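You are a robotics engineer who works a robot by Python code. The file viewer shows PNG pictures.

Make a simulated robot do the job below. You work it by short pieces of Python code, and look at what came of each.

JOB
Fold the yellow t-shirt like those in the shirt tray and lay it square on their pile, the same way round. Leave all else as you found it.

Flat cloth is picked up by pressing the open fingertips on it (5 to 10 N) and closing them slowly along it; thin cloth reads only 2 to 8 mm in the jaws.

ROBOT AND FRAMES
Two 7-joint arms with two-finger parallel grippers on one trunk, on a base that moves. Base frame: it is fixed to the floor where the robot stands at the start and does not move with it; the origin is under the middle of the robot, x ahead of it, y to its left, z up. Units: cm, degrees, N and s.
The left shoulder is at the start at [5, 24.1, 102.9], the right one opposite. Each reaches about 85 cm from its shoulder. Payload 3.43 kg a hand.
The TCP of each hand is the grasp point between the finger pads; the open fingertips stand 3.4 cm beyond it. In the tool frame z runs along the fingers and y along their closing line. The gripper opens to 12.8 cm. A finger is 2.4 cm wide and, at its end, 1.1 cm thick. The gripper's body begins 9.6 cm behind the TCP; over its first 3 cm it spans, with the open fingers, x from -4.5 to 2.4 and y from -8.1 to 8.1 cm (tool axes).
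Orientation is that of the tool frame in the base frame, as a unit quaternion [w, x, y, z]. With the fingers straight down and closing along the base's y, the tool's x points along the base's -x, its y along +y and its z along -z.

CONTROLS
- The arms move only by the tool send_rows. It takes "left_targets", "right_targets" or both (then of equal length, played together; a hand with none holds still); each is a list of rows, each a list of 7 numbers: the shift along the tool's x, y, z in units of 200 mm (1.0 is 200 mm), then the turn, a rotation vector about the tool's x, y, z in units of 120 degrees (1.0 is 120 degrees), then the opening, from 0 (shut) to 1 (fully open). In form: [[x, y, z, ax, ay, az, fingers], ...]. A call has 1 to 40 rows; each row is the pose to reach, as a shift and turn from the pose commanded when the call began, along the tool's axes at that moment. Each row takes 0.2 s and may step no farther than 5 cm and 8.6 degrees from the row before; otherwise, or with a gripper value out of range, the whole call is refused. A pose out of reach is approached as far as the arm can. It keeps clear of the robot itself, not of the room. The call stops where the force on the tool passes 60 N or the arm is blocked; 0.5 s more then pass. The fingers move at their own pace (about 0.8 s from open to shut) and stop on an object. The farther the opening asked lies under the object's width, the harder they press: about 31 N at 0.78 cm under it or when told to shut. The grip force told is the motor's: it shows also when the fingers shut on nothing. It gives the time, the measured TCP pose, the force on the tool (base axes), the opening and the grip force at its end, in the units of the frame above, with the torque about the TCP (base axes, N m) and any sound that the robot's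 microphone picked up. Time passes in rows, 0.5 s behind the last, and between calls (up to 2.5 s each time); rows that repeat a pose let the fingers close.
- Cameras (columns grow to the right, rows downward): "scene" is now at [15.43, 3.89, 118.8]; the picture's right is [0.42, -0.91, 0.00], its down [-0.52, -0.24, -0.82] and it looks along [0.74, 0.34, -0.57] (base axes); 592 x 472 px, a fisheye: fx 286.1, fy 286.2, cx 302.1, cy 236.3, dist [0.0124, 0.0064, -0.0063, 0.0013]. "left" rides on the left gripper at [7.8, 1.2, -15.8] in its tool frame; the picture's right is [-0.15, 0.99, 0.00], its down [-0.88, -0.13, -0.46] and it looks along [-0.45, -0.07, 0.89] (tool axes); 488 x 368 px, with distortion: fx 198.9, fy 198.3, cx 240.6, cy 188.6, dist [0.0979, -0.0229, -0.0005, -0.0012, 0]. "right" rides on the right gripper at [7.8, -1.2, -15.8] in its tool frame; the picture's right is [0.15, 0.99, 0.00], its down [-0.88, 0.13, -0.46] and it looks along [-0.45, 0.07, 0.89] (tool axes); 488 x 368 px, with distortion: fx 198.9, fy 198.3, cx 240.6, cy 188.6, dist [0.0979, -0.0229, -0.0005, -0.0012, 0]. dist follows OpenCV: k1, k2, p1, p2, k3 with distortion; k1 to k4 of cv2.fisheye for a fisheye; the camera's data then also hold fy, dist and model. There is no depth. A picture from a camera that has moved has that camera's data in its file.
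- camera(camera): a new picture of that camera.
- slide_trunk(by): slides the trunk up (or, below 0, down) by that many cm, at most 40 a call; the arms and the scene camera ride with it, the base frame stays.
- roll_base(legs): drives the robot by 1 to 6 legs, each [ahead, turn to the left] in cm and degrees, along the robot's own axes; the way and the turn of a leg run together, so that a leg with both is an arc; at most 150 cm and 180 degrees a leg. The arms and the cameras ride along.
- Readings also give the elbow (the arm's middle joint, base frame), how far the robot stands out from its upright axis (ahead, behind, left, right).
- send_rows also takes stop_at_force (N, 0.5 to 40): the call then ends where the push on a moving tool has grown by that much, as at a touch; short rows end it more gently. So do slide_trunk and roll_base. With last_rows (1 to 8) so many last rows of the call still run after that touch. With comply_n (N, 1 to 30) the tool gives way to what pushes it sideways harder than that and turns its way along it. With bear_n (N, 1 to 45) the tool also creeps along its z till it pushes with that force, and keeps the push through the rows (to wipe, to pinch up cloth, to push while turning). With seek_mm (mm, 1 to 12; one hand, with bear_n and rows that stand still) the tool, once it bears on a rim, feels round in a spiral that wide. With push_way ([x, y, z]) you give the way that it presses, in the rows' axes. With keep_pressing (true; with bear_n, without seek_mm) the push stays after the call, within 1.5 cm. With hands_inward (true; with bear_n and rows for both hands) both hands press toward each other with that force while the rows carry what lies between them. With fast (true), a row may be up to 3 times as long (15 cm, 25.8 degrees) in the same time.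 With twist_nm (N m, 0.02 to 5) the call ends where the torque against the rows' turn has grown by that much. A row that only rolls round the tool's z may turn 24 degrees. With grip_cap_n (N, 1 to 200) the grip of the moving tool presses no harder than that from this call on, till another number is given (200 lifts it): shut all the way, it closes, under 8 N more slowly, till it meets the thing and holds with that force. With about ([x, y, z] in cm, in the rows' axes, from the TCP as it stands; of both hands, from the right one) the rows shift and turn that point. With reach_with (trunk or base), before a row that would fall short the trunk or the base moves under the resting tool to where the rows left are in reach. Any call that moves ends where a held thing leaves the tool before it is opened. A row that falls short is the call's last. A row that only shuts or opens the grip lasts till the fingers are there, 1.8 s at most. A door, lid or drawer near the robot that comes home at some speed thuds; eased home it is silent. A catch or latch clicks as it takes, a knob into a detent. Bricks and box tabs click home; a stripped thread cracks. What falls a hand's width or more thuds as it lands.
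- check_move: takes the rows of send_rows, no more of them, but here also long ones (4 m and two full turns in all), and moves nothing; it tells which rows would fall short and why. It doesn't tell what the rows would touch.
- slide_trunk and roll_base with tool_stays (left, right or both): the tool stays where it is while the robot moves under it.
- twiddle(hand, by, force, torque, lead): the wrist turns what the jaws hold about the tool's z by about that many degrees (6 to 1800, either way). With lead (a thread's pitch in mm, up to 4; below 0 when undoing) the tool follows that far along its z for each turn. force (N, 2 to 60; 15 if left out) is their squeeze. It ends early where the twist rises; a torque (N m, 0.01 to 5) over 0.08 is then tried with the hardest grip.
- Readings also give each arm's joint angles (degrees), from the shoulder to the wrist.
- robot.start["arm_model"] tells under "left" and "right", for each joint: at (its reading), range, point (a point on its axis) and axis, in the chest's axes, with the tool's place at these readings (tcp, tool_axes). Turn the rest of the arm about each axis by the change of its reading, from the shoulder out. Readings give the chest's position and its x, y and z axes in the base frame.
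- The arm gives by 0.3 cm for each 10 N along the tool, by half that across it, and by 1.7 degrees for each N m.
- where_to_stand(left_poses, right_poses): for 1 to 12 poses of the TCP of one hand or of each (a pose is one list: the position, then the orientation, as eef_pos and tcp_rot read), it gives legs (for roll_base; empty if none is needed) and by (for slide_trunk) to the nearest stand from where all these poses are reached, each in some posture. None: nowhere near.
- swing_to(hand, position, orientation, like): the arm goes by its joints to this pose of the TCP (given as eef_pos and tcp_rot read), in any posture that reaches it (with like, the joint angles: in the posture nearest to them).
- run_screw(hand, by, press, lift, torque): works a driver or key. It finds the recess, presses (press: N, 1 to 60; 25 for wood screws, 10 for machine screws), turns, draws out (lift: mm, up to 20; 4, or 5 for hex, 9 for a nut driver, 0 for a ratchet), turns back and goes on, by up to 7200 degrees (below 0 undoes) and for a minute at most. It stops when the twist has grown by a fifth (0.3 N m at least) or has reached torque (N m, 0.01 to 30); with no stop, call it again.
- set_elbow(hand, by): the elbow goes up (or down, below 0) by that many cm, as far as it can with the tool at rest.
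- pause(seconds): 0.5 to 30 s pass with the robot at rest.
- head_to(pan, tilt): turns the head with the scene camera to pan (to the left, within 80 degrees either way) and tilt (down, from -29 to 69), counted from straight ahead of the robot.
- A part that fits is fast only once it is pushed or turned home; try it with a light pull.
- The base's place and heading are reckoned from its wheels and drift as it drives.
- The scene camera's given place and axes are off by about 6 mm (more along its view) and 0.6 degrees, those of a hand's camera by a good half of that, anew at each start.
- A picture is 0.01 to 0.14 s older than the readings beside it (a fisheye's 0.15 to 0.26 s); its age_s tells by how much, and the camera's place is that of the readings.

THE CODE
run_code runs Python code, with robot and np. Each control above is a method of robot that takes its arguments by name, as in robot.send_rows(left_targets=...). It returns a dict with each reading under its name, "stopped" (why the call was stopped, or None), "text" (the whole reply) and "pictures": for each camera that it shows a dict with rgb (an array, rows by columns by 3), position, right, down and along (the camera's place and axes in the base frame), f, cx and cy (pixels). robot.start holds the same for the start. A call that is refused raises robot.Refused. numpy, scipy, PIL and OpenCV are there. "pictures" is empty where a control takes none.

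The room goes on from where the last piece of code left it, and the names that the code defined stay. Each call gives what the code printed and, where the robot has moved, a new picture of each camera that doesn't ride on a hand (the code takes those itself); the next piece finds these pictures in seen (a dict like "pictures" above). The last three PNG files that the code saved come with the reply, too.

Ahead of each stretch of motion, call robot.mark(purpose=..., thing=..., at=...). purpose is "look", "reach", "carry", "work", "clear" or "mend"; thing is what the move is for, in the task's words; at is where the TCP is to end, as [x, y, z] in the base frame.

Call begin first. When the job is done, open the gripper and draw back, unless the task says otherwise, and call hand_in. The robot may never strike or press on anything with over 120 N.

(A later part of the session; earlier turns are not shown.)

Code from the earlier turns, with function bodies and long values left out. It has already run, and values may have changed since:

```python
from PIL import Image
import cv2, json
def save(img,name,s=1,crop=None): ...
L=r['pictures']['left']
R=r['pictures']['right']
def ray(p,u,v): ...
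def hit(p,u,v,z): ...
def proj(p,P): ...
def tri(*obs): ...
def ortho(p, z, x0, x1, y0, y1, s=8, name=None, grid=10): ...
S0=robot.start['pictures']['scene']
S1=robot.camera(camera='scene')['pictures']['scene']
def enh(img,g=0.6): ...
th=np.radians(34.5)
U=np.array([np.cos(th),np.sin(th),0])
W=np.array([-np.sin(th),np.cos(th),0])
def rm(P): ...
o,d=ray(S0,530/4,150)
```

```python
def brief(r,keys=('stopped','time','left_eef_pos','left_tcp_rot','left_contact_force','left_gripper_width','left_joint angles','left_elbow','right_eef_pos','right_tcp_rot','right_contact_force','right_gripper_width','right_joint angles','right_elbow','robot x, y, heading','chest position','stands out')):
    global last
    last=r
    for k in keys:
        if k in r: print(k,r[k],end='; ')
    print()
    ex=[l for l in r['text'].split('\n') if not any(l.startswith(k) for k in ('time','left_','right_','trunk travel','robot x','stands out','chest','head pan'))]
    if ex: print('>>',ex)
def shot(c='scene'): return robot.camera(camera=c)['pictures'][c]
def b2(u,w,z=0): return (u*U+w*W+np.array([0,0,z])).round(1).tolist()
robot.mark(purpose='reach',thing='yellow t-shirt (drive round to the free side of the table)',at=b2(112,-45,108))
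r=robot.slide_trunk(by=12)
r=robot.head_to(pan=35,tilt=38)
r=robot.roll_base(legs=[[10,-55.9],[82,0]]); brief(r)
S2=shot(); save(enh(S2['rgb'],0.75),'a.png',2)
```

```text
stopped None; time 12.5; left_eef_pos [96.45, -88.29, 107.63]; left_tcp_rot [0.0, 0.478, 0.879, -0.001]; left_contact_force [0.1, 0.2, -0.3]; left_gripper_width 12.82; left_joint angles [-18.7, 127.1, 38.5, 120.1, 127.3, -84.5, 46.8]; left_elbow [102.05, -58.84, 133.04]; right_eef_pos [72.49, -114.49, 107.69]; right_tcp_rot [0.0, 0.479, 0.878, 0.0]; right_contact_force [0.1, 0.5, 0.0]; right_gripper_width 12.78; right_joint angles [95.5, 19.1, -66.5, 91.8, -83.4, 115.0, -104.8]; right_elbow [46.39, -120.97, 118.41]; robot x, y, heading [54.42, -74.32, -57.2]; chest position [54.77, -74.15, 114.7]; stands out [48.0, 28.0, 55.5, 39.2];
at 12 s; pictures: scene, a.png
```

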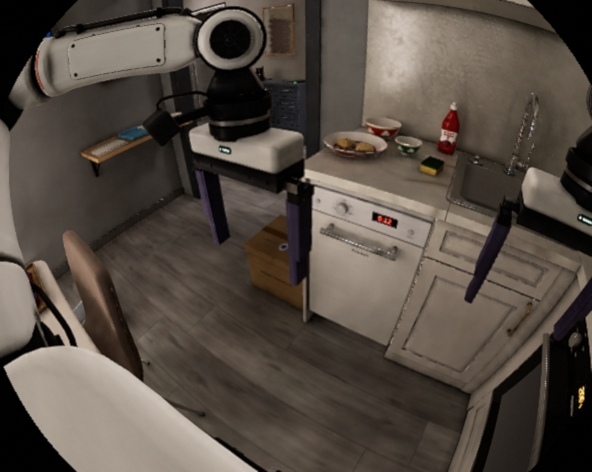

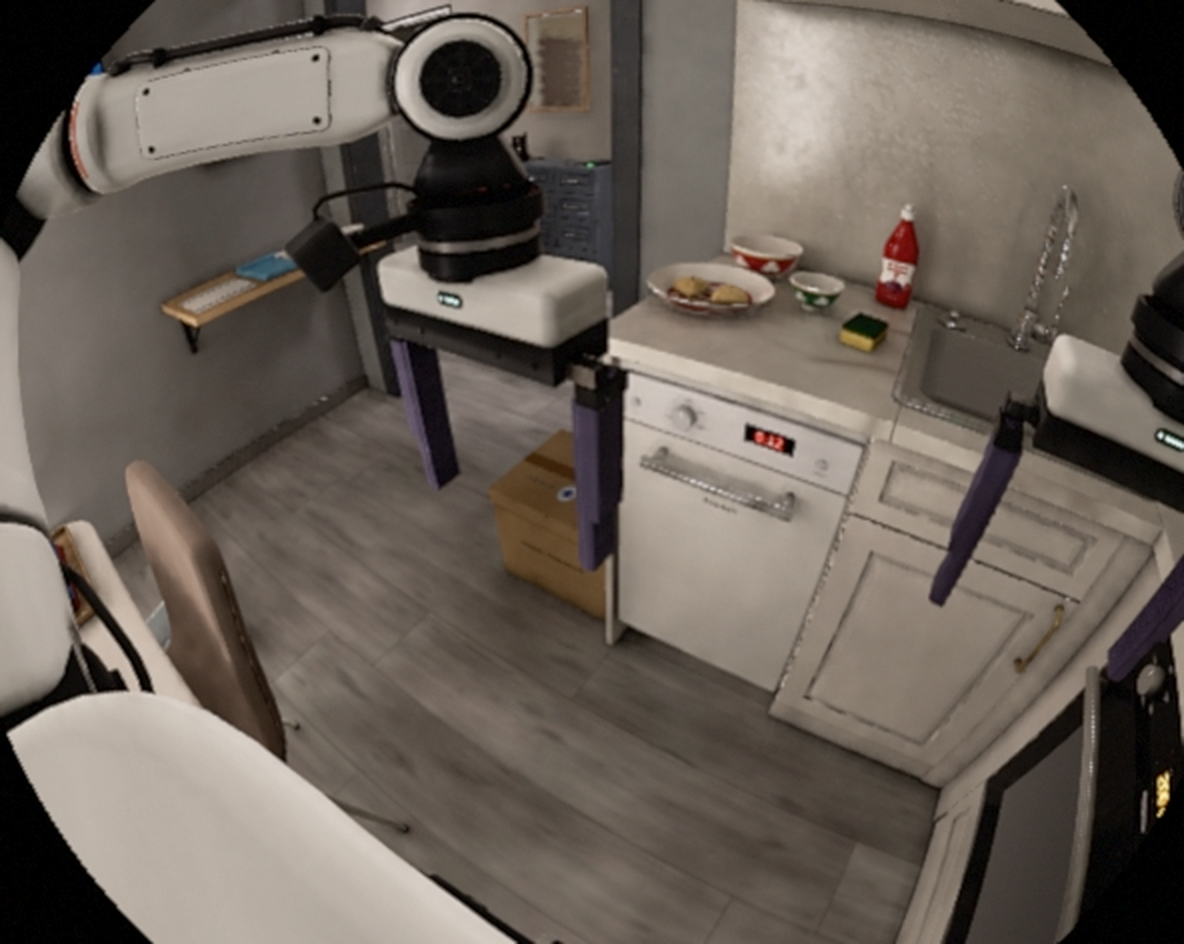

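```python
def where(): 
    x,y,h=last['robot x, y, heading']; return (np.array([x,y,0])@U).round(1),(np.array([x,y,0])@W).round(1),round(h-34.5,1)
print(where())
for n,(x,y) in dict(leg1=(406,829),leg2=(297,726),box=(508,570),box2=(604,618),cab=(612,645),cab2=(770,716),wall=(190,500),wall2=(368,387),jamb=(392,397),cor=(938,790)).items():
    print(n,rm(hit(S2,x/2,y/2,0)))
for z in (85,87,89): print(z,rm(hit(S2,135/2,463/2,z)),rm(hit(S2,212/2,545/2,z)))
print('table',rm(hit(S2,92/2,527/2,75)),rm(hit(S2,197/2,703/2,75)))
X,e=tri((S0,502.5,155.5),(S2,135/2,463/2));print('chair top',rm(X),e)
X,e=tri((S0,330+397/4,452/4),(S2,165/2,305/2));print('shelf',rm(X),e)
X,e=tri((S0,330+508/4,505/4),(S2,197/2,322/2));print('shelf2',rm(X),e)
X,e=tri((S1,150+803/4,542/4),(S2,608/2,330/2));print('counter',rm(X),e)
X,e=tri((S1,150+597/4,822/4),(S2,490/2,490/2));print('box top',rm(X),e)
X,e=tri((S1,150+790/4,1035/4),(S2,612/2,645/2));print('cab foot',rm(X),e)
L2=shot('left'); save(enh(L2['rgb'],0.8),'l.png',2)
```

```text
(np.float64(2.8), np.float64(-92.1), -91.7)
leg1 [  65. -112.    0.]
leg2 [ 108. -112.    0.]
box [  98. -189.    0.]
box2 [  63. -190.    0.]
cab [  56. -184.    0.]
cab2 [   9. -186.    0.]
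wall [ 234. -136.    0.]
wall2 [ 235. -240.    0.]
jamb [ 216. -240.    0.]
cor [ -39. -185.    0.]
85 [ 108. -114.   85.] [  73. -115.   85.]
87 [ 104. -113.   87.] [  71. -115.   87.]
89 [  99. -113.   89.] [  68. -114.   89.]
table [ 117. -100.   75.] [  63. -101.   75.]
chair top [ 105. -113.   88.] [0.99, 0.99]
shelf [ 235. -157.   80.] [1.5, 1.5]
shelf2 [ 193. -156.   79.] [1.09, 1.09]
counter [  59. -186.   89.] [0.3, 0.3]
box top [  96. -186.   35.] [0.48, 0.48]
cab foot [  55. -183.    1.] [0.55, 0.55]
at 12 s; pictures: l.png
```

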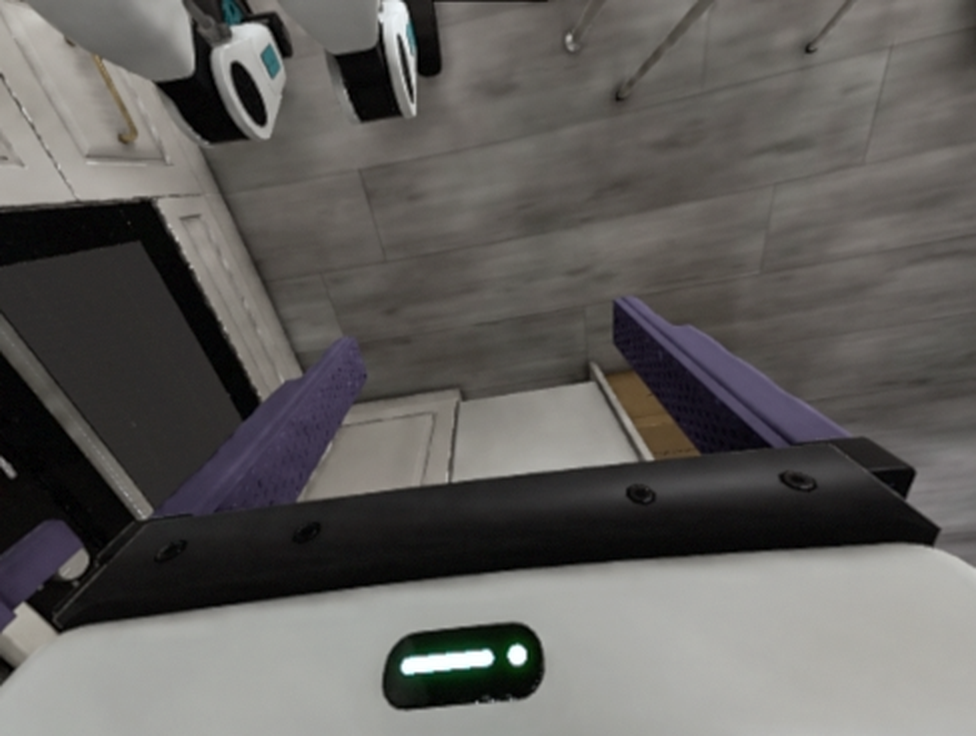

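```python
r=robot.roll_base(legs=[[85.3,91.7],[10,0]]); brief(r); print(where())
L3=shot('left'); save(enh(L3['rgb'],0.9),'l.png',2)
S3=shot()
```

```text
stopped None; time 18.0; left_eef_pos [151.72, -41.45, 107.74]; left_tcp_rot [0.0, -0.295, 0.956, -0.001]; left_contact_force [-0.7, 0.8, -0.2]; left_gripper_width 12.82; left_joint angles [-18.7, 127.1, 38.5, 120.1, 127.3, -84.4, 46.8]; left_elbow [122.29, -36.17, 132.74]; right_eef_pos [178.39, -64.65, 107.65]; right_tcp_rot [0.0, -0.294, 0.956, 0.0]; right_contact_force [1.6, -0.3, -0.5]; right_gripper_width 12.78; right_joint angles [95.5, 19.0, -66.5, 91.7, -83.4, 115.0, -104.8]; right_elbow [185.77, -90.89, 118.49]; robot x, y, heading [138.84, -83.0, 34.2]; chest position [138.52, -83.46, 114.85]; stands out [48.1, 28.0, 55.5, 39.3]; 
>> ['cut short: leg 1']
(np.float64(67.4), np.float64(-147.0), -0.3)
at 18 s; pictures: scene, l.png
```

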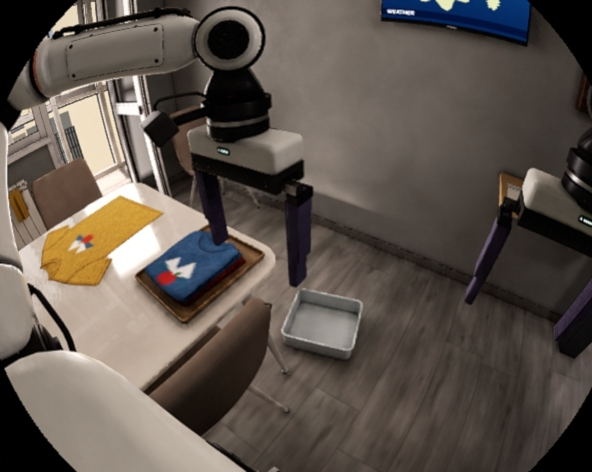

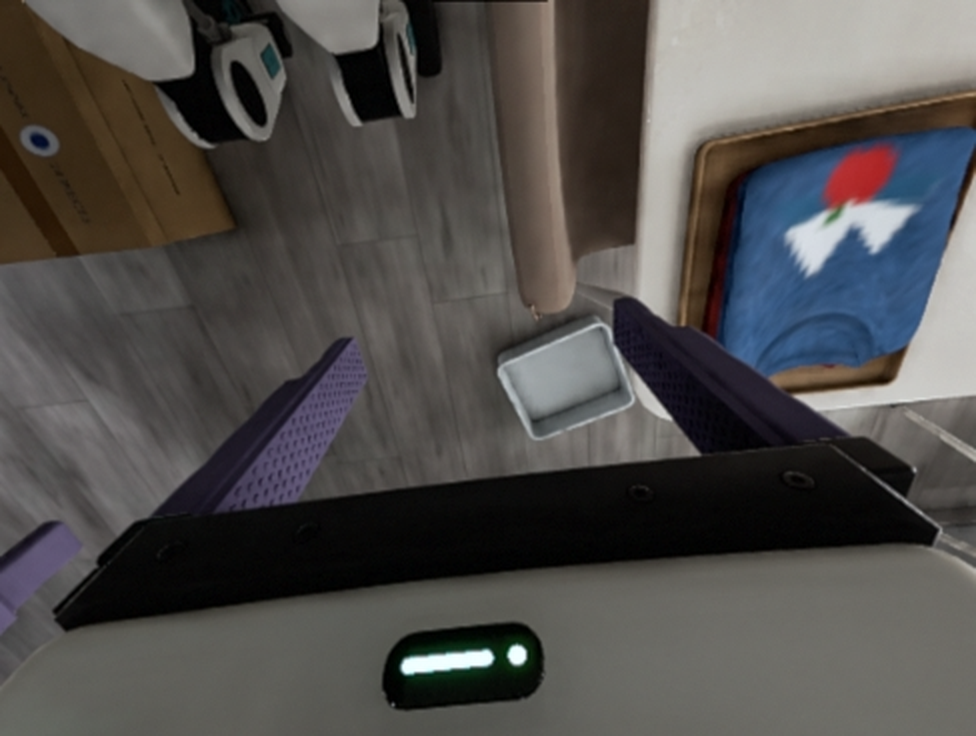

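```python
print(r['text'])
def orthoR(p,z,u0,u1,w0,w1,s=8,name=None,grid=10,g=0.85):
    # as seen from the far side: up = -u, right = +w
    us=np.arange(u0,u1,1/s);ws=np.arange(w0,w1,1/s)
    A,B=np.meshgrid(us,ws,indexing='ij')
    P=A[...,None]*U+B[...,None]*W+np.array([0,0,z])
    uv=proj(p,P).astype(np.float32)
    im=cv2.remap(enh(p['rgb'],g),uv[...,0],uv[...,1],cv2.INTER_CUBIC)
    if grid:
        ov=im.copy()
        for x in range(int(np.ceil(u0/grid)*grid),int(u1)+1,grid):
            rr=int((x-u0)*s); cv2.line(ov,(0,rr),(im.shape[1],rr),(0,255,255),1)
        for y in range(int(np.ceil(w0/grid)*grid),int(w1)+1,grid):
            c=int((y-w0)*s); cv2.line(ov,(c,0),(c,im.shape[0]),(0,255,255),1)
        im=cv2.addWeighted(im,0.6,ov,0.4,0)
        for x in range(int(np.ceil(u0/grid)*grid),int(u1)+1,grid): cv2.putText(im,str(x),(2,int((x-u0)*s)-2),0,0.45,(0,255,0),1)
        for y in range(int(np.ceil(w0/grid)*grid),int(w1)+1,grid): cv2.putText(im,str(y),(int((y-w0)*s)+2,12),0,0.45,(0,255,0),1)
    if name: Image.fromarray(im).save(name)
    return im
X,e=tri((S3,165,281),(L3,860/2,175/2));print('red',X@U,X@W,X[2],e)
X,e=tri((S3,186,321),(L3,700/2,145/2));print('tray corner',X@U,X@W,X[2],e)
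orthoR(L3,80,85,135,-108,-60,18,'a.png',5)
save(enh(S3['rgb'],0.8),'b.png',5,(20,180,290,340))
orthoR(S3,0,90,250,-170,80,4,'c.png',10)
```

```text
time: 18.0
left_eef_pos: [151.72, -41.45, 107.74]
left_tcp_rot: [0.0, -0.295, 0.956, -0.001]
left_contact_force: [-0.7, 0.8, -0.2]
left_torque: [0.0, 0.04, -0.03]
left_gripper_width: 12.82
left_finger_force: 0.0
left_joint angles: [-18.7, 127.1, 38.5, 120.1, 127.3, -84.4, 46.8]
left_elbow: [122.29, -36.17, 132.74]
right_eef_pos: [178.39, -64.65, 107.65]
right_tcp_rot: [0.0, -0.294, 0.956, 0.0]
right_contact_force: [1.6, -0.3, -0.5]
right_torque: [0.02, 0.04, 0.0]
right_gripper_width: 12.78
right_finger_force: 0.0
right_joint angles: [95.5, 19.0, -66.5, 91.7, -83.4, 115.0, -104.8]
right_elbow: [185.77, -90.89, 118.49]
trunk travel left (down, up): [-31.9, 8.2]
robot x, y, heading: [138.84, -83.0, 34.2]
stands out: [48.1, 28.0, 55.5, 39.3]
chest position: [138.52, -83.46, 114.85]
chest axes: [[0.8274, 0.5616, -0.0005], [-0.5616, 0.8274, 0.0], [0.0004, 0.0003, 1.0]]
head pan, tilt: [35.0, 37.9]
cut short: leg 1
red 101.73554264084468 -78.5603549099218 72.36 [0.26, 0.26]
tray corner 96.00288812900614 -96.55879851618667 74.32 [0.65, 0.65]
at 18 s; pictures: a.png, b.png, c.png
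```

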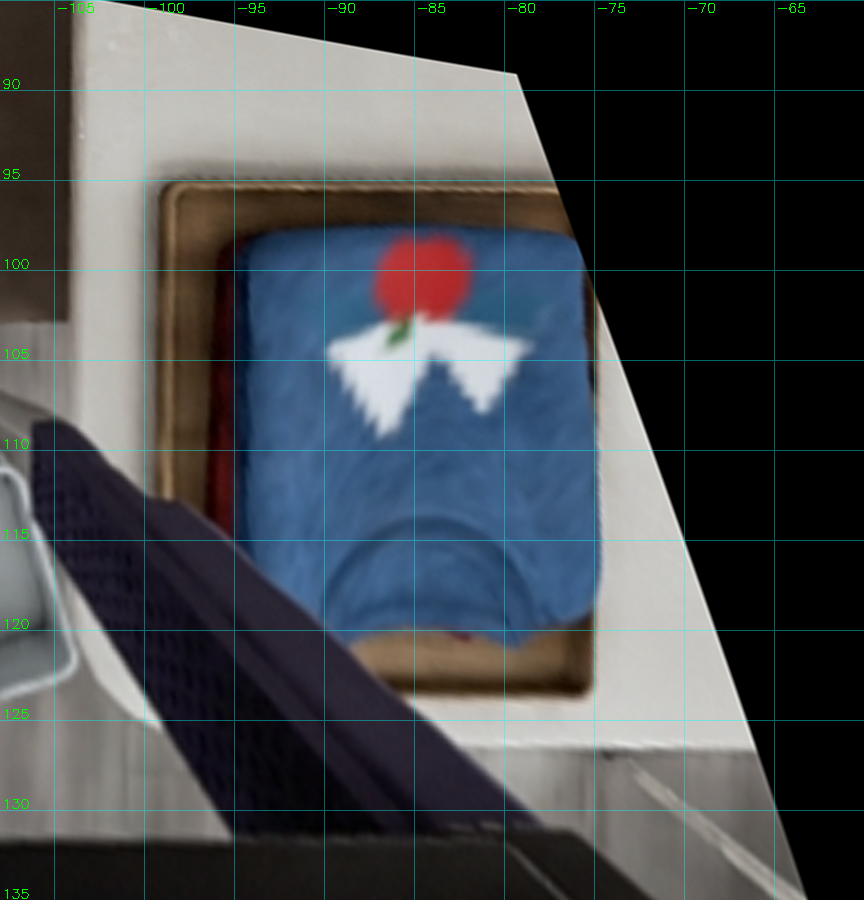

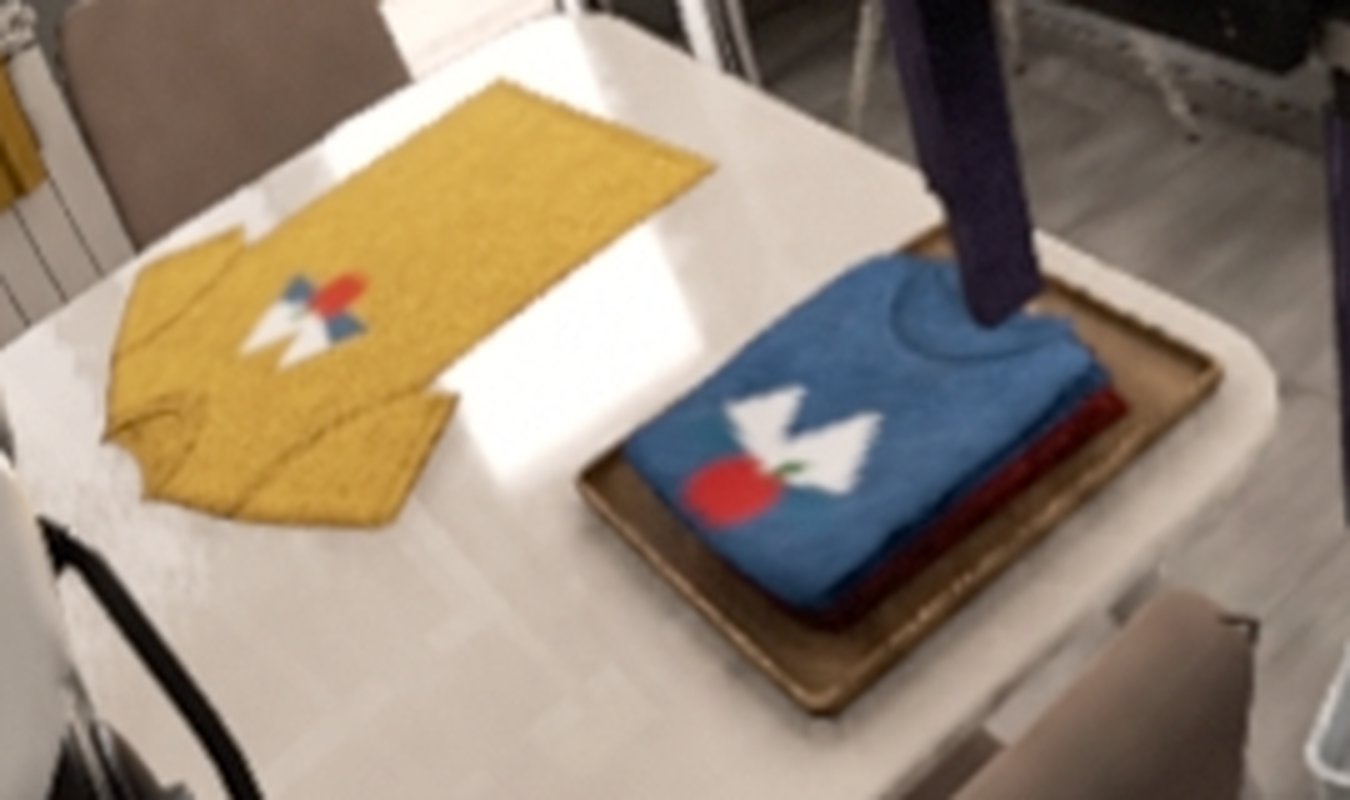

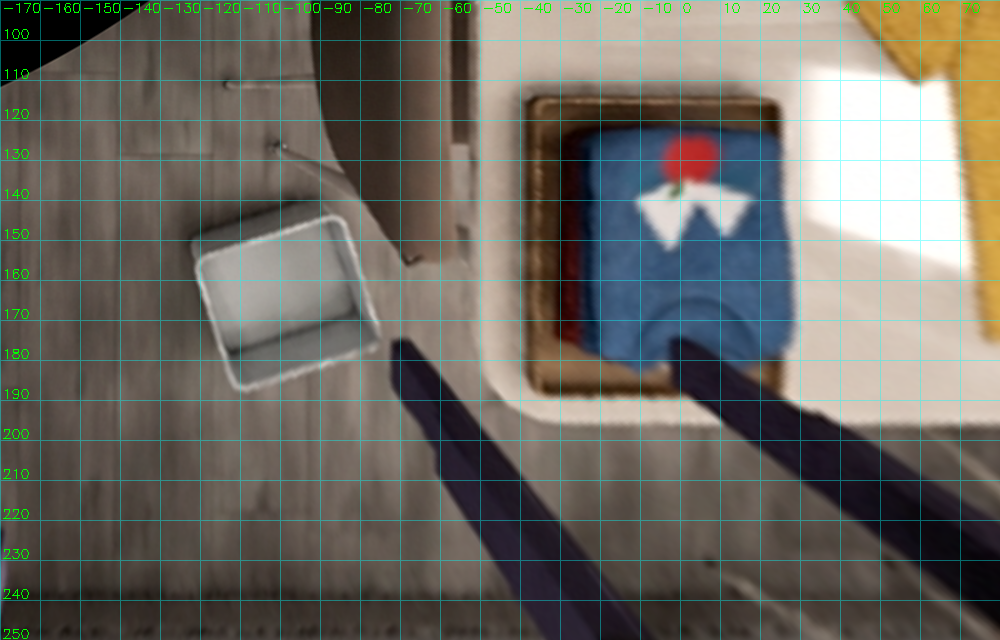

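```python
R3=shot('right')
save(enh(R3['rgb'],0.7),'r.png',2)
save(enh(S3['rgb'],0.7),'a.png',6,(240,260,400,430))
save(enh(L3['rgb'],0.7),'b.png',6,(130,0,340,230))
```

```text
at 18 s; pictures: r.png, a.png, b.png
```

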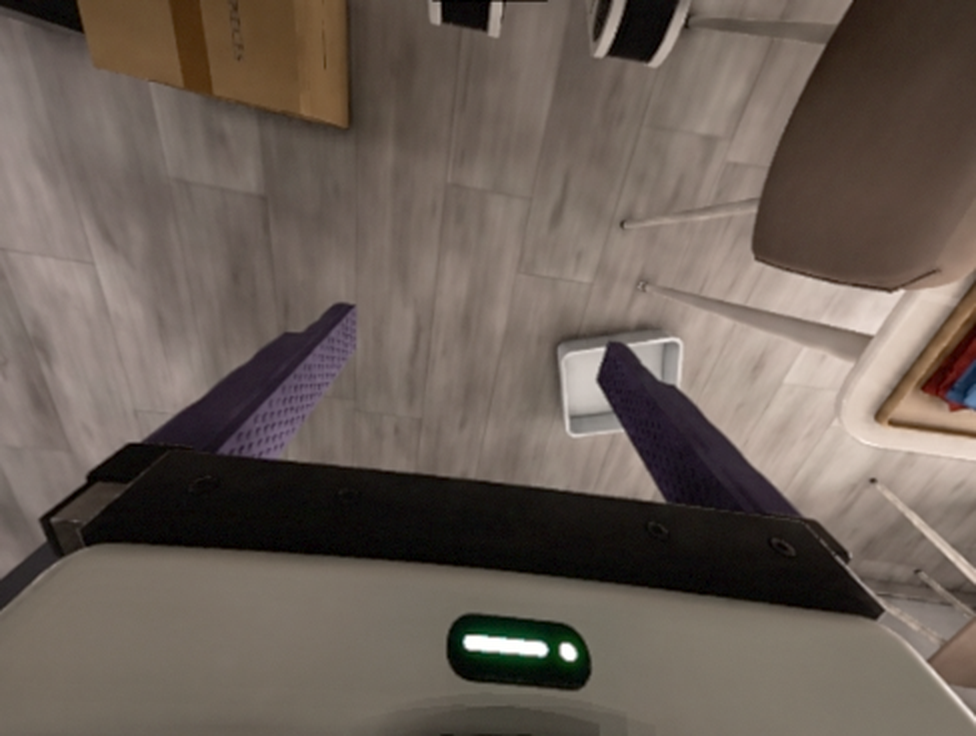

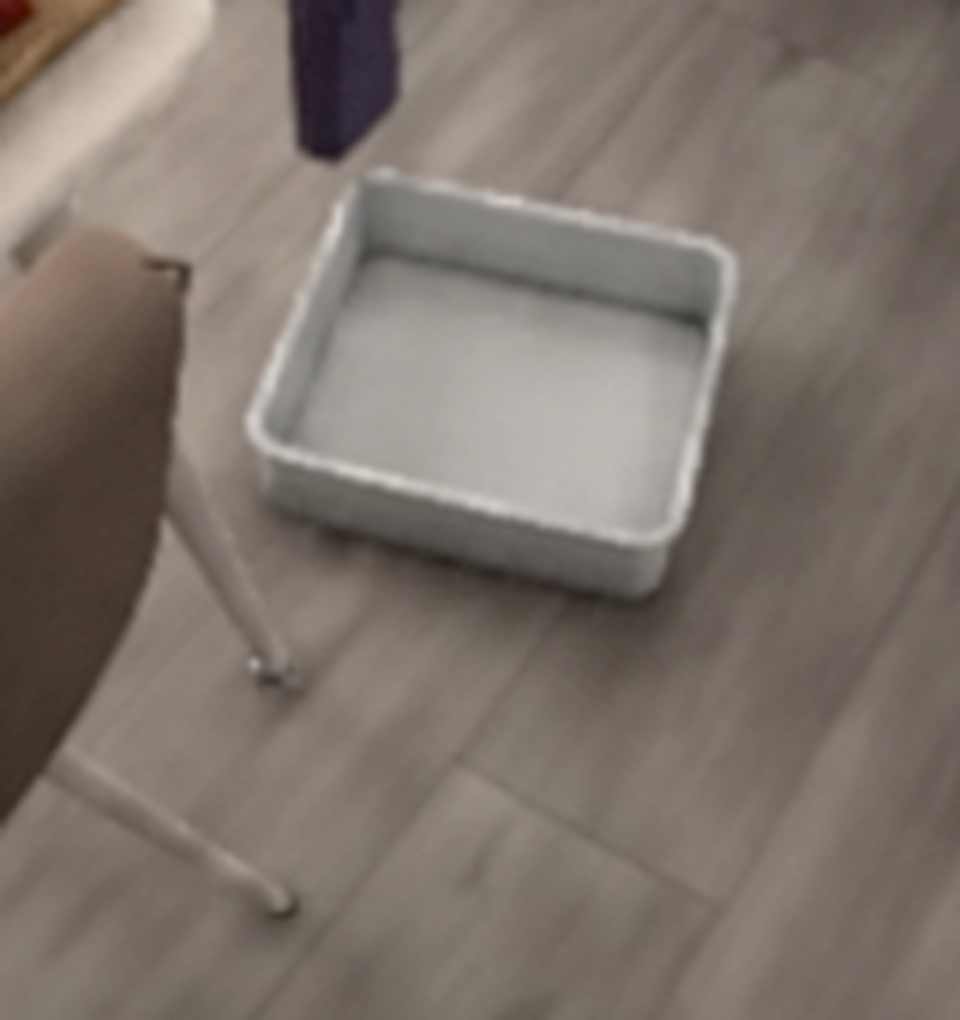

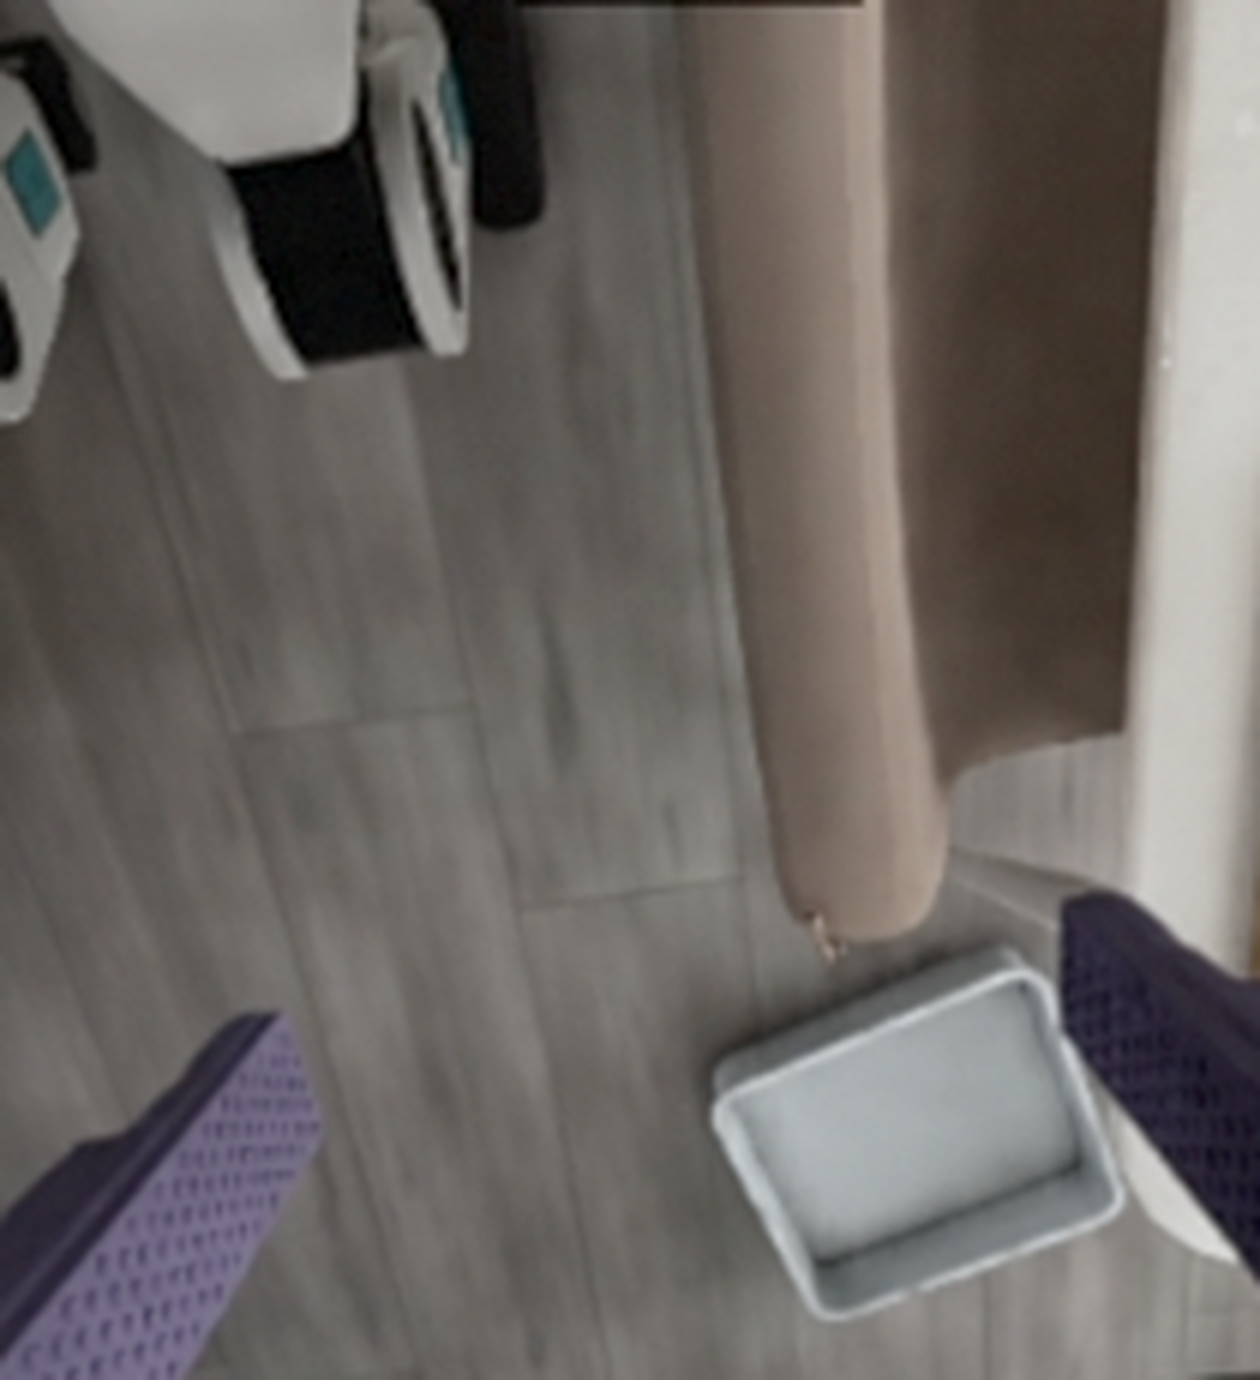

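```python
def rm1(P): return np.array([P@U,P@W,P[2]]).round(1)
s=lambda x,y:(S3,240+x/6,260+y/6); l=lambda x,y:(L3,130+x/6,y/6); rr=lambda x,y:(R3,x/2,y/2)
for n,o in dict(nr=[s(675,535),l(718,1110),rr(560,350)],fr=[s(732,248),l(825,1315),rr(570,434)],fl=[s(362,178),l(1120,1205)],nl=[s(252,432),l(1035,972),rr(680,340)]).items():
    X,e=tri(*o);print(n,rm1(X),e)
for z in (11,13): print([rm1(hit(*o,z)) for o in (s(675,535),s(732,248),s(362,178),s(252,432))])
print('robot',where())
for z in (10,12): print('wheel',rm1(hit(*l(545,200),z)),rm1(hit(*l(470,220),z)))
X,e=tri(l(455,355),rr(655,66));print('knee',rm1(X),e)
X,e=tri(l(280,378),rr(595,55));print('knee in',rm1(X),e)
for z in (70,80): print('thigh',z,rm1(hit(*l(357,20),z)))
save(enh(S3['rgb'],0.6),'a.png',5,(440,130,592,380))
for uv in [(320,226),(400,252),(470,283),(550,318)]: print(rm1(hit(S3,*uv,0)))
print('legs',rm1(hit(*s(272,672),0)),rm1(hit(*rr(643,287),0)),rm1(hit(*s(288,908),0)),rm1(hit(*rr(623,225),0)),rm1(hit(*rr(873,481),0)),rm1(hit(*rr(917,572),0)))
```

```text
nr [ 151.1 -122.4    5.8] [1.48, 1.06, 1.93]
fr [ 179.9 -112.9    7.9] [1.15, 0.76, 0.5]
fl [172.8 -77.1   2.6] [0.38, 0.38]
nl [141.  -87.6   6.1] [0.65, 0.49, 0.21]
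[array([ 149.8, -123.4,   11. ]), array([ 178.7, -113.8,   11. ]), array([167.2, -81.4,  11. ]), array([139.2, -90.1,  11. ])]
[array([ 148.7, -123.7,   13. ]), array([ 177.1, -114.3,   13. ]), array([165.7, -82.5,  13. ]), array([138.3, -91. ,  13. ])]
robot (np.float64(67.4), np.float64(-147.0), -0.3)
wheel [  73.4 -124.3   10. ] [  73.8 -130.1   10. ]
wheel [  73.8 -124.2   12. ] [  74.1 -129.9   12. ]
knee [  84.9 -129.4   39.6] [0.16, 0.16]
knee in [  84.7 -139.5   40.1] [0.24, 0.24]
thigh 70 [  79.1 -126.5   70. ]
thigh 80 [  81.8 -125.1   80. ]
[237.3 -51.    0. ]
[ 243.6 -115.1    0. ]
[ 241.2 -170.2    0. ]
[ 240.4 -237.1    0. ]
legs [ 126.6 -100.9    0. ] [ 127.5 -101.6    0. ] [ 110.9 -114.     0. ] [ 111.2 -113.2    0. ] [188.1   4.8   0. ] [231.   47.8   0. ]
at 18 s; pictures: a.png
```

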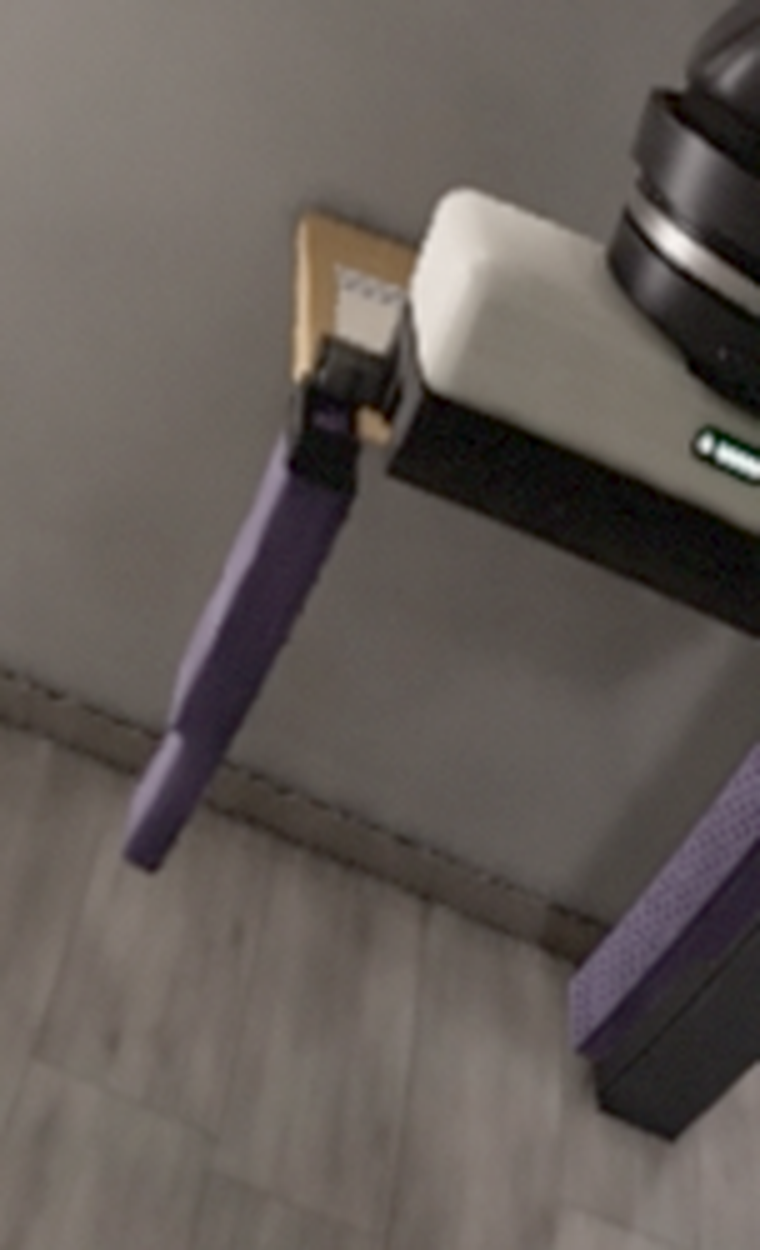

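```python
for z in (78,80): print('shelf',rm1(hit(S3,500.6,172.6,z)),rm1(hit(S3,515,218,z)))
X,e=tri((S0,330+397/4,452/4),(S2,165/2,305/2),(S3,500.6,172.6));print('shelf',rm1(X),e)
for uv in [(440,130+725/5),(440+200/5,130+805/5),(440+570/5,130+958/5)]: print(rm1(hit(S3,*uv,0)))
save(enh(S3['rgb'],0.7),'a.png',5,(0,40,280,260))
save(enh(R3['rgb'],0.7),'b.png',8,(400,190,488,368))
save(enh(S0['rgb'],0.8),'c.png',5,(60,0,260,280))
```

```text
shelf [ 245.3 -161.2   78. ] [ 195.3 -167.8   78. ]
shelf [ 239.  -160.4   80. ] [ 191.  -166.8   80. ]
shelf [ 239.1 -159.5   79.3] [1.3, 2.27, 1.17]
[ 236.8 -148.     0. ]
[ 237.5 -178.6    0. ]
[ 238.6 -240.8    0. ]
at 18 s; pictures: a.png, b.png, c.png
```

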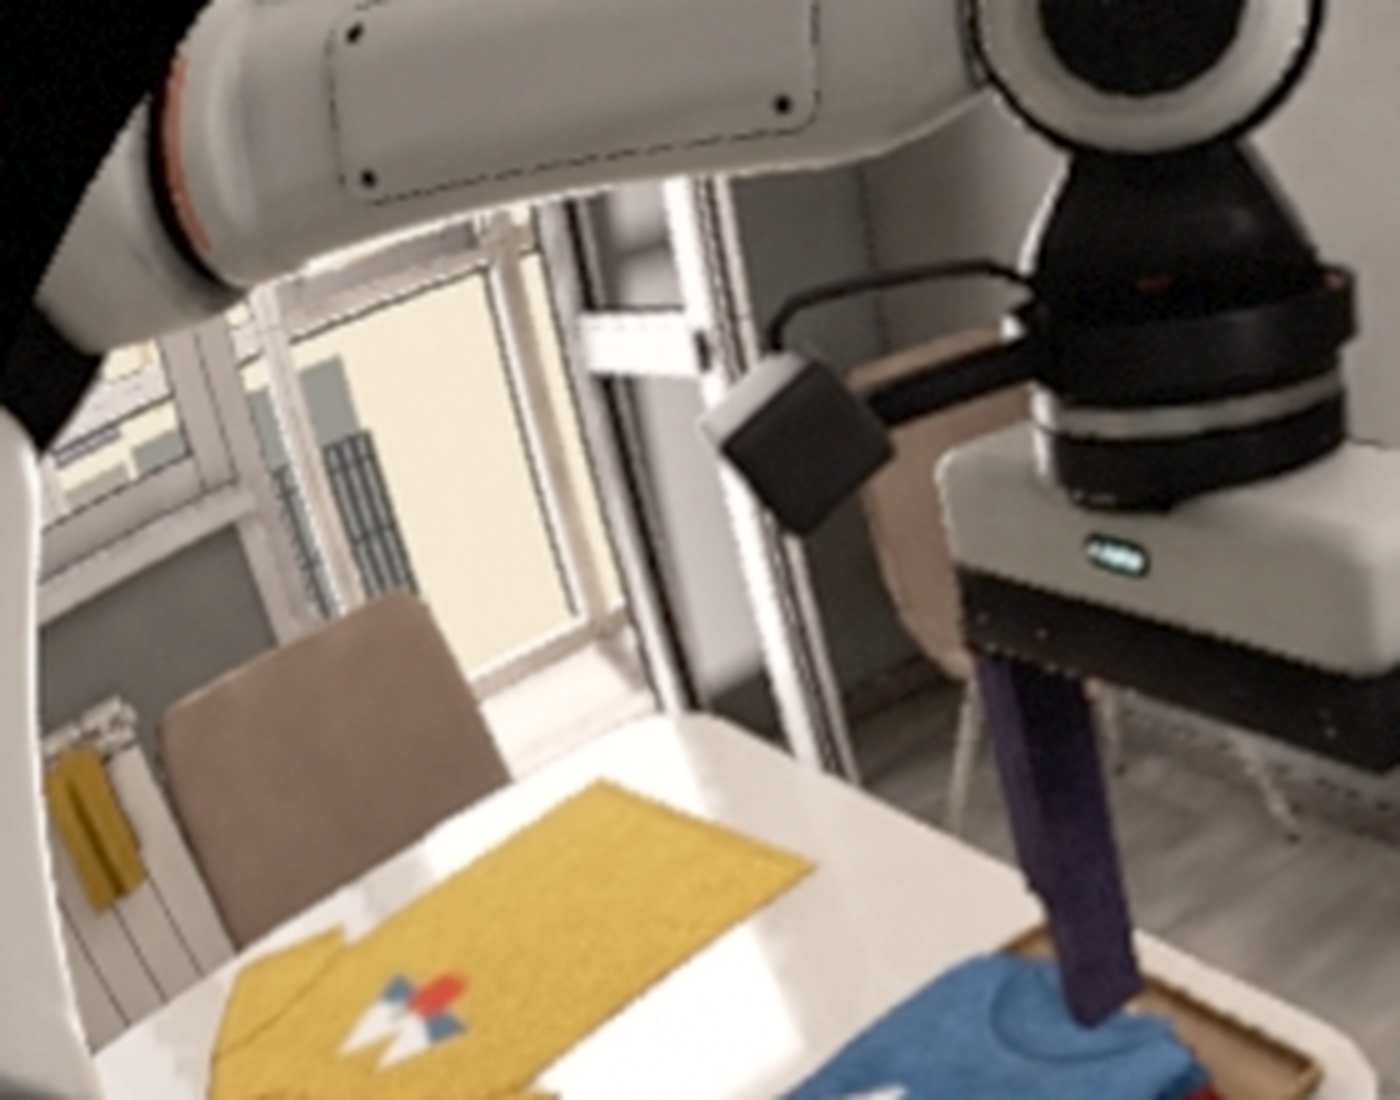

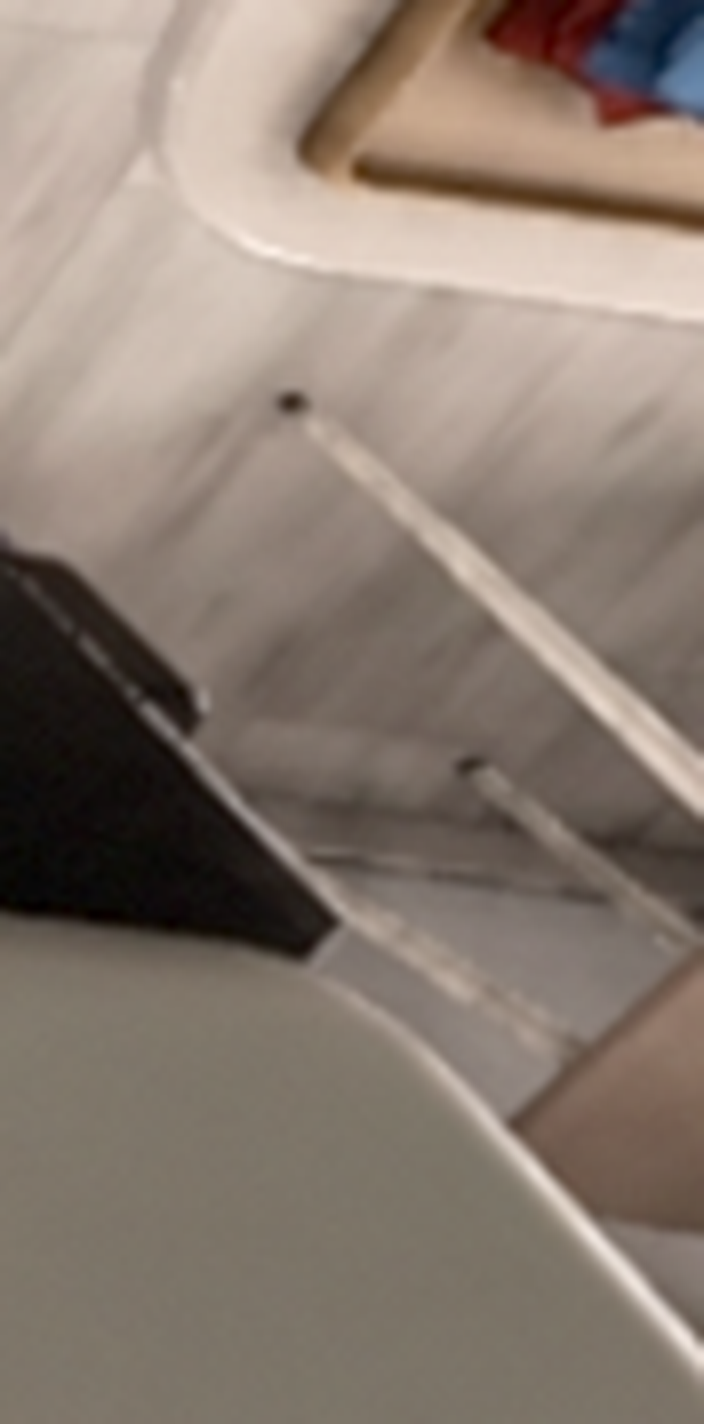

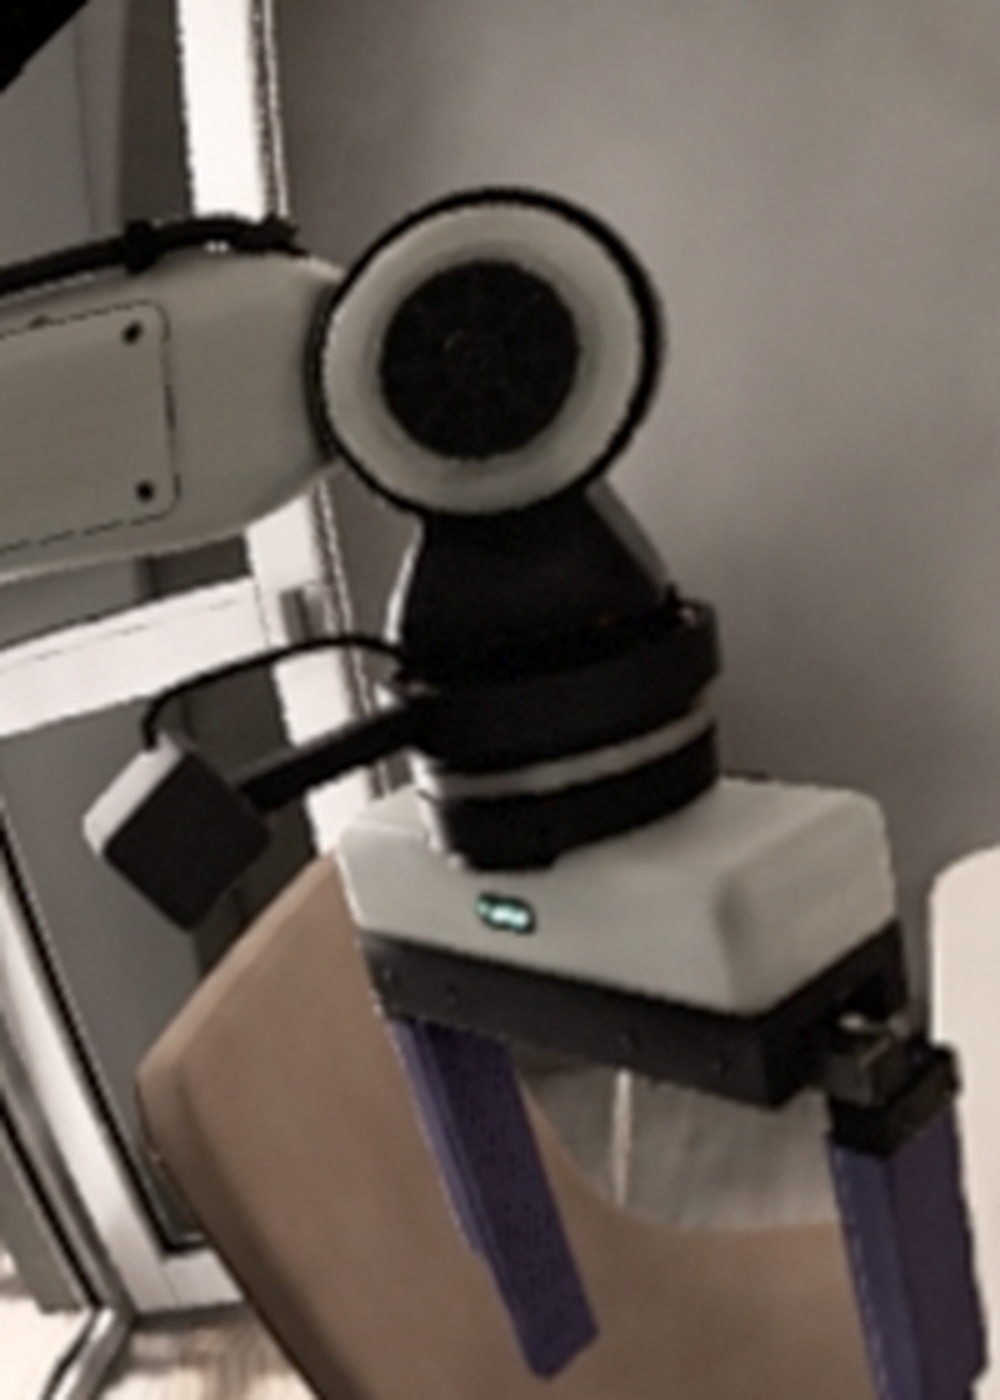

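```python
a3=lambda x,y:(S3,x/5,40+y/5); c0=lambda x,y:(S0,60+x/5,y/5)
for n,o in dict(handle=[a3(700,345),c0(295,610)],rail=[a3(685,312),c0(250,577)],chairtopfar=[a3(405,595),c0(345,835)],chairtopnear=[a3(165,712),c0(140,1075)],leg4=[a3(955,840),c0(620,1205)]).items():
    X,e=tri(*o);print(n,rm1(X),e)
def tri2(o1,o2):
    (p1,d1),(p2,d2)=ray(*o1),ray(*o2)
    t=np.linalg.solve(np.array([d1[:2],-d2[:2]]).T,p2[:2]-p1[:2]); return rm1(p1+t[0]*d1)
print('door edge plan',tri2(a3(700,250),c0(250,100)),tri2(a3(745,250),c0(277,100)),tri2(a3(800,750),c0(255,100)))
for z in (87,88): print(rm1(hit(*a3(405,595),z)),rm1(hit(*a3(165,712),z)))
for xy in [(1120,770),(1290,835),(955,840),(1045,925)]: print(xy,rm1(hit(*a3(*xy),0)))
print('table',[rm1(hit(*a3(*xy),75)) for xy in [(700,715),(660,718),(860,785),(1135,925),(510,778),(240,948)]])
print('shirt',[rm1(hit(*a3(*xy),75)) for xy in [(602,778),(818,865),(345,928),(242,970)]])
```

```text
handle [176.5  72.7  96. ] [0.16, 0.16]
rail [177.5  78.2 100.9] [0.12, 0.12]
chairtopfar [116.1  43.5  85.7] [1.05, 1.05]
chairtopnear [82.6 45.1 85.4] [0.09, 0.09]
leg4 [192.7  54.6   1. ] [1.83, 1.83]
door edge plan [178.5  70.7 110.4] [186.   70.7 108.5] [175.3  68.6  25.9]
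[114.2  33.8  87. ] [82.5 38.2 87. ]
[113.4  29.8  88. ] [82.5 34.  88. ]
(1120, 770) [230.1  51.2   0. ]
(1290, 835) [230.8   7.7   0. ]
(955, 840) [195.7  58.9   0. ]
(1045, 925) [188.   23.4   0. ]
table [array([129.4, -12.9,  75. ]), array([126.7,  -8.8,  75. ]), array([130.7, -41.8,  75. ]), array([130.3, -77.3,  75. ]), array([110.9,  -4.1,  75. ]), array([79.3, -6.1, 75. ])]
shirt [array([117. , -15.2,  75. ]), array([121.3, -49.7,  75. ]), array([ 88.8, -15.2,  75. ]), array([ 78.6, -10.7,  75. ])]
at 18 s; pictures: none, as the robot has not moved
```

```python
from scipy.spatial.transform import Rotation as Rot, Slerp
from scipy.optimize import least_squares
AM=robot.start['arm_model']
def fk(h,q):
    m=AM[h]; Rm=np.eye(3); t=np.zeros(3); pts=[]
    for i in range(7):
        p=np.array(m['point'][i]); a=np.array(m['axis'][i]); a=a/np.linalg.norm(a)
        pts.append(Rm@p+t)
        Ri=Rot.from_rotvec(a*np.radians(q[i]-m['at'][i])).as_matrix()
        t=t+Rm@(p-Ri@p); Rm=Rm@Ri
    return Rm@np.array(m['tcp'])+t, Rm@np.array(m['tool_axes']).T, np.array(pts)
def q2R(q): return Rot.from_quat([q[1],q[2],q[3],q[0]]).as_matrix()
def R2q(Rm):
    x,y,z,w=Rot.from_matrix(Rm).as_quat(); return [float(w),float(x),float(y),float(z)]
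def chest():
    return np.array(last['chest position']),np.array(last['chest axes']).T
def ik(h,p,Rm,q0,wq=0.002,extra=None):
    lo,hi=np.array(AM[h]['range']).T
    def f(q):
        P,Rr,pts=fk(h,q)
        e=[P-p,Rot.from_matrix(Rr@Rm.T).as_rotvec()*30,wq*(q-q0)]
        if extra: e.append(np.atleast_1d(extra(q,pts)))
        return np.concatenate(e)
    s=least_squares(f,np.clip(q0,lo+1.1,hi-1.1),bounds=(lo+1,hi-1))
    P,Rr,pts=fk(h,s.x)
    return s.x,np.linalg.norm(P-p),np.degrees(np.linalg.norm(Rot.from_matrix(Rr@Rm.T).as_rotvec())),pts
np.set_printoptions(precision=1,suppress=True,linewidth=160)
for h in ('left','right'):
    print(h,fk(h,np.zeros(7))[0],fk(h,np.zeros(7))[2].tolist(),fk(h,np.zeros(7))[1].round(2).tolist())
DOWN=np.array([[-1,0,0],[0,1,0],[0,0,-1.]])
def Rz(a): return Rot.from_euler('z',a,degrees=True).as_matrix()
def Ry(a): return Rot.from_euler('y',a,degrees=True).as_matrix()
def Rx(a): return Rot.from_euler('x',a,degrees=True).as_matrix()
rng=np.random.default_rng(0)
def allik(h,p,Rm,n=25):
    lo,hi=np.array(AM[h]['range']).T; out=[]
    for i in range(n):
        q,e,a,pts=ik(h,np.array(p,float),Rm,rng.uniform(lo,hi),wq=0.0005)
        if e<0.3 and a<1: out.append((q,pts))
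    return out
for q,pts in sorted(allik('left',[34,27,-12],DOWN),key=lambda t:t[0][0]): print(q,pts[3])
print()
for q,pts in sorted(allik('right',[34,-27,-12],DOWN),key=lambda t:t[0][0]): print(q,pts[3])
```

```text
left [  5.   24.1 -84.6] [[5.0, 17.68, 0.0], [5.0, 24.12, 0.0], [5.0005778871721205, 24.117591177202918, -9.29636992936593], [7.006452057777583, 24.125403505351493, -30.99713737614593], [5.010265126829609, 24.125576580077354, -40.58979278050388], [5.006519839417827, 24.12823391553595, -60.997403589008385], [5.004162600904824, 24.125932823386385, -66.49740260249933]] [[-1.0, 0.0, -0.0], [0.0, 1.0, 0.0], [0.0, 0.0, -1.0]]
right [  5.  -24.1 -84.6] [[5.0, -17.67, 0.0], [5.0, -24.11, 0.0], [5.0020808645693755, -24.115058199238096, -9.299272556744596], [7.000081210379985, -24.11098845140531, -31.00527582900303], [4.99995504543309, -24.109591016859234, -40.6032231809878], [4.995184877579959, -24.109959287348403, -61.00541367882101], [4.994450117018134, -24.109372420696843, -66.50541359843142]] [[-1.0, -0.0, -0.0], [-0.0, 1.0, 0.0], [0.0, 0.0, -1.0]]
[-53.6 114.3  73.4 125.8 111.6 -95.2  58.9] [17.  51.6  8.2]
[ -42.8  116.3   60.8  125.8  -66.1   90.4 -123.1] [16.1 51.1 10.6]
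[ -13.2  136.9   21.6  125.8  -49.7   67.  -137.9] [12.1 44.7 22.1]
[-12.2 138.9  19.8 125.8 132.  -65.4  40.6] [11.9 44.  22.9]
[  -9.5  146.    14.1  125.8  -41.6   60.  -145.5] [11.2 41.  25.3]
[  82.2   62.5  -55.8  125.8  103.7 -114.    65.1] [20.8 50.9 -1. ]
[  82.2   62.5  -55.8  125.8  103.7 -114.    65.1] [20.8 50.9 -1. ]
[  82.2   62.5  -55.8  125.8  103.7 -114.    65.1] [20.8 50.9 -1. ]
[  89.4   64.4  -64.4  125.8  105.1 -110.3   64. ] [20.  51.3  0.7]

[ -9.5 146.   14.1 125.8 138.4 -60.   34.5] [ 11.2 -41.   25.3]
[  82.2   62.5  -55.8  125.8  -76.3  114.  -114.9] [ 20.8 -50.9  -1. ]
[  98.7   65.9  -75.1  125.8  106.8 -106.2   62.8] [ 19.2 -51.6   2.7]
[ 131.4   64.9 -112.4  125.8  -67.4   93.1 -121.9] [ 16.6 -51.4   9.2]
[ 158.7   53.2 -146.   125.8  122.3  -76.6   49.5] [ 13.6 -48.3  17.5]
at 18 s; pictures: none, as the robot has not moved
```

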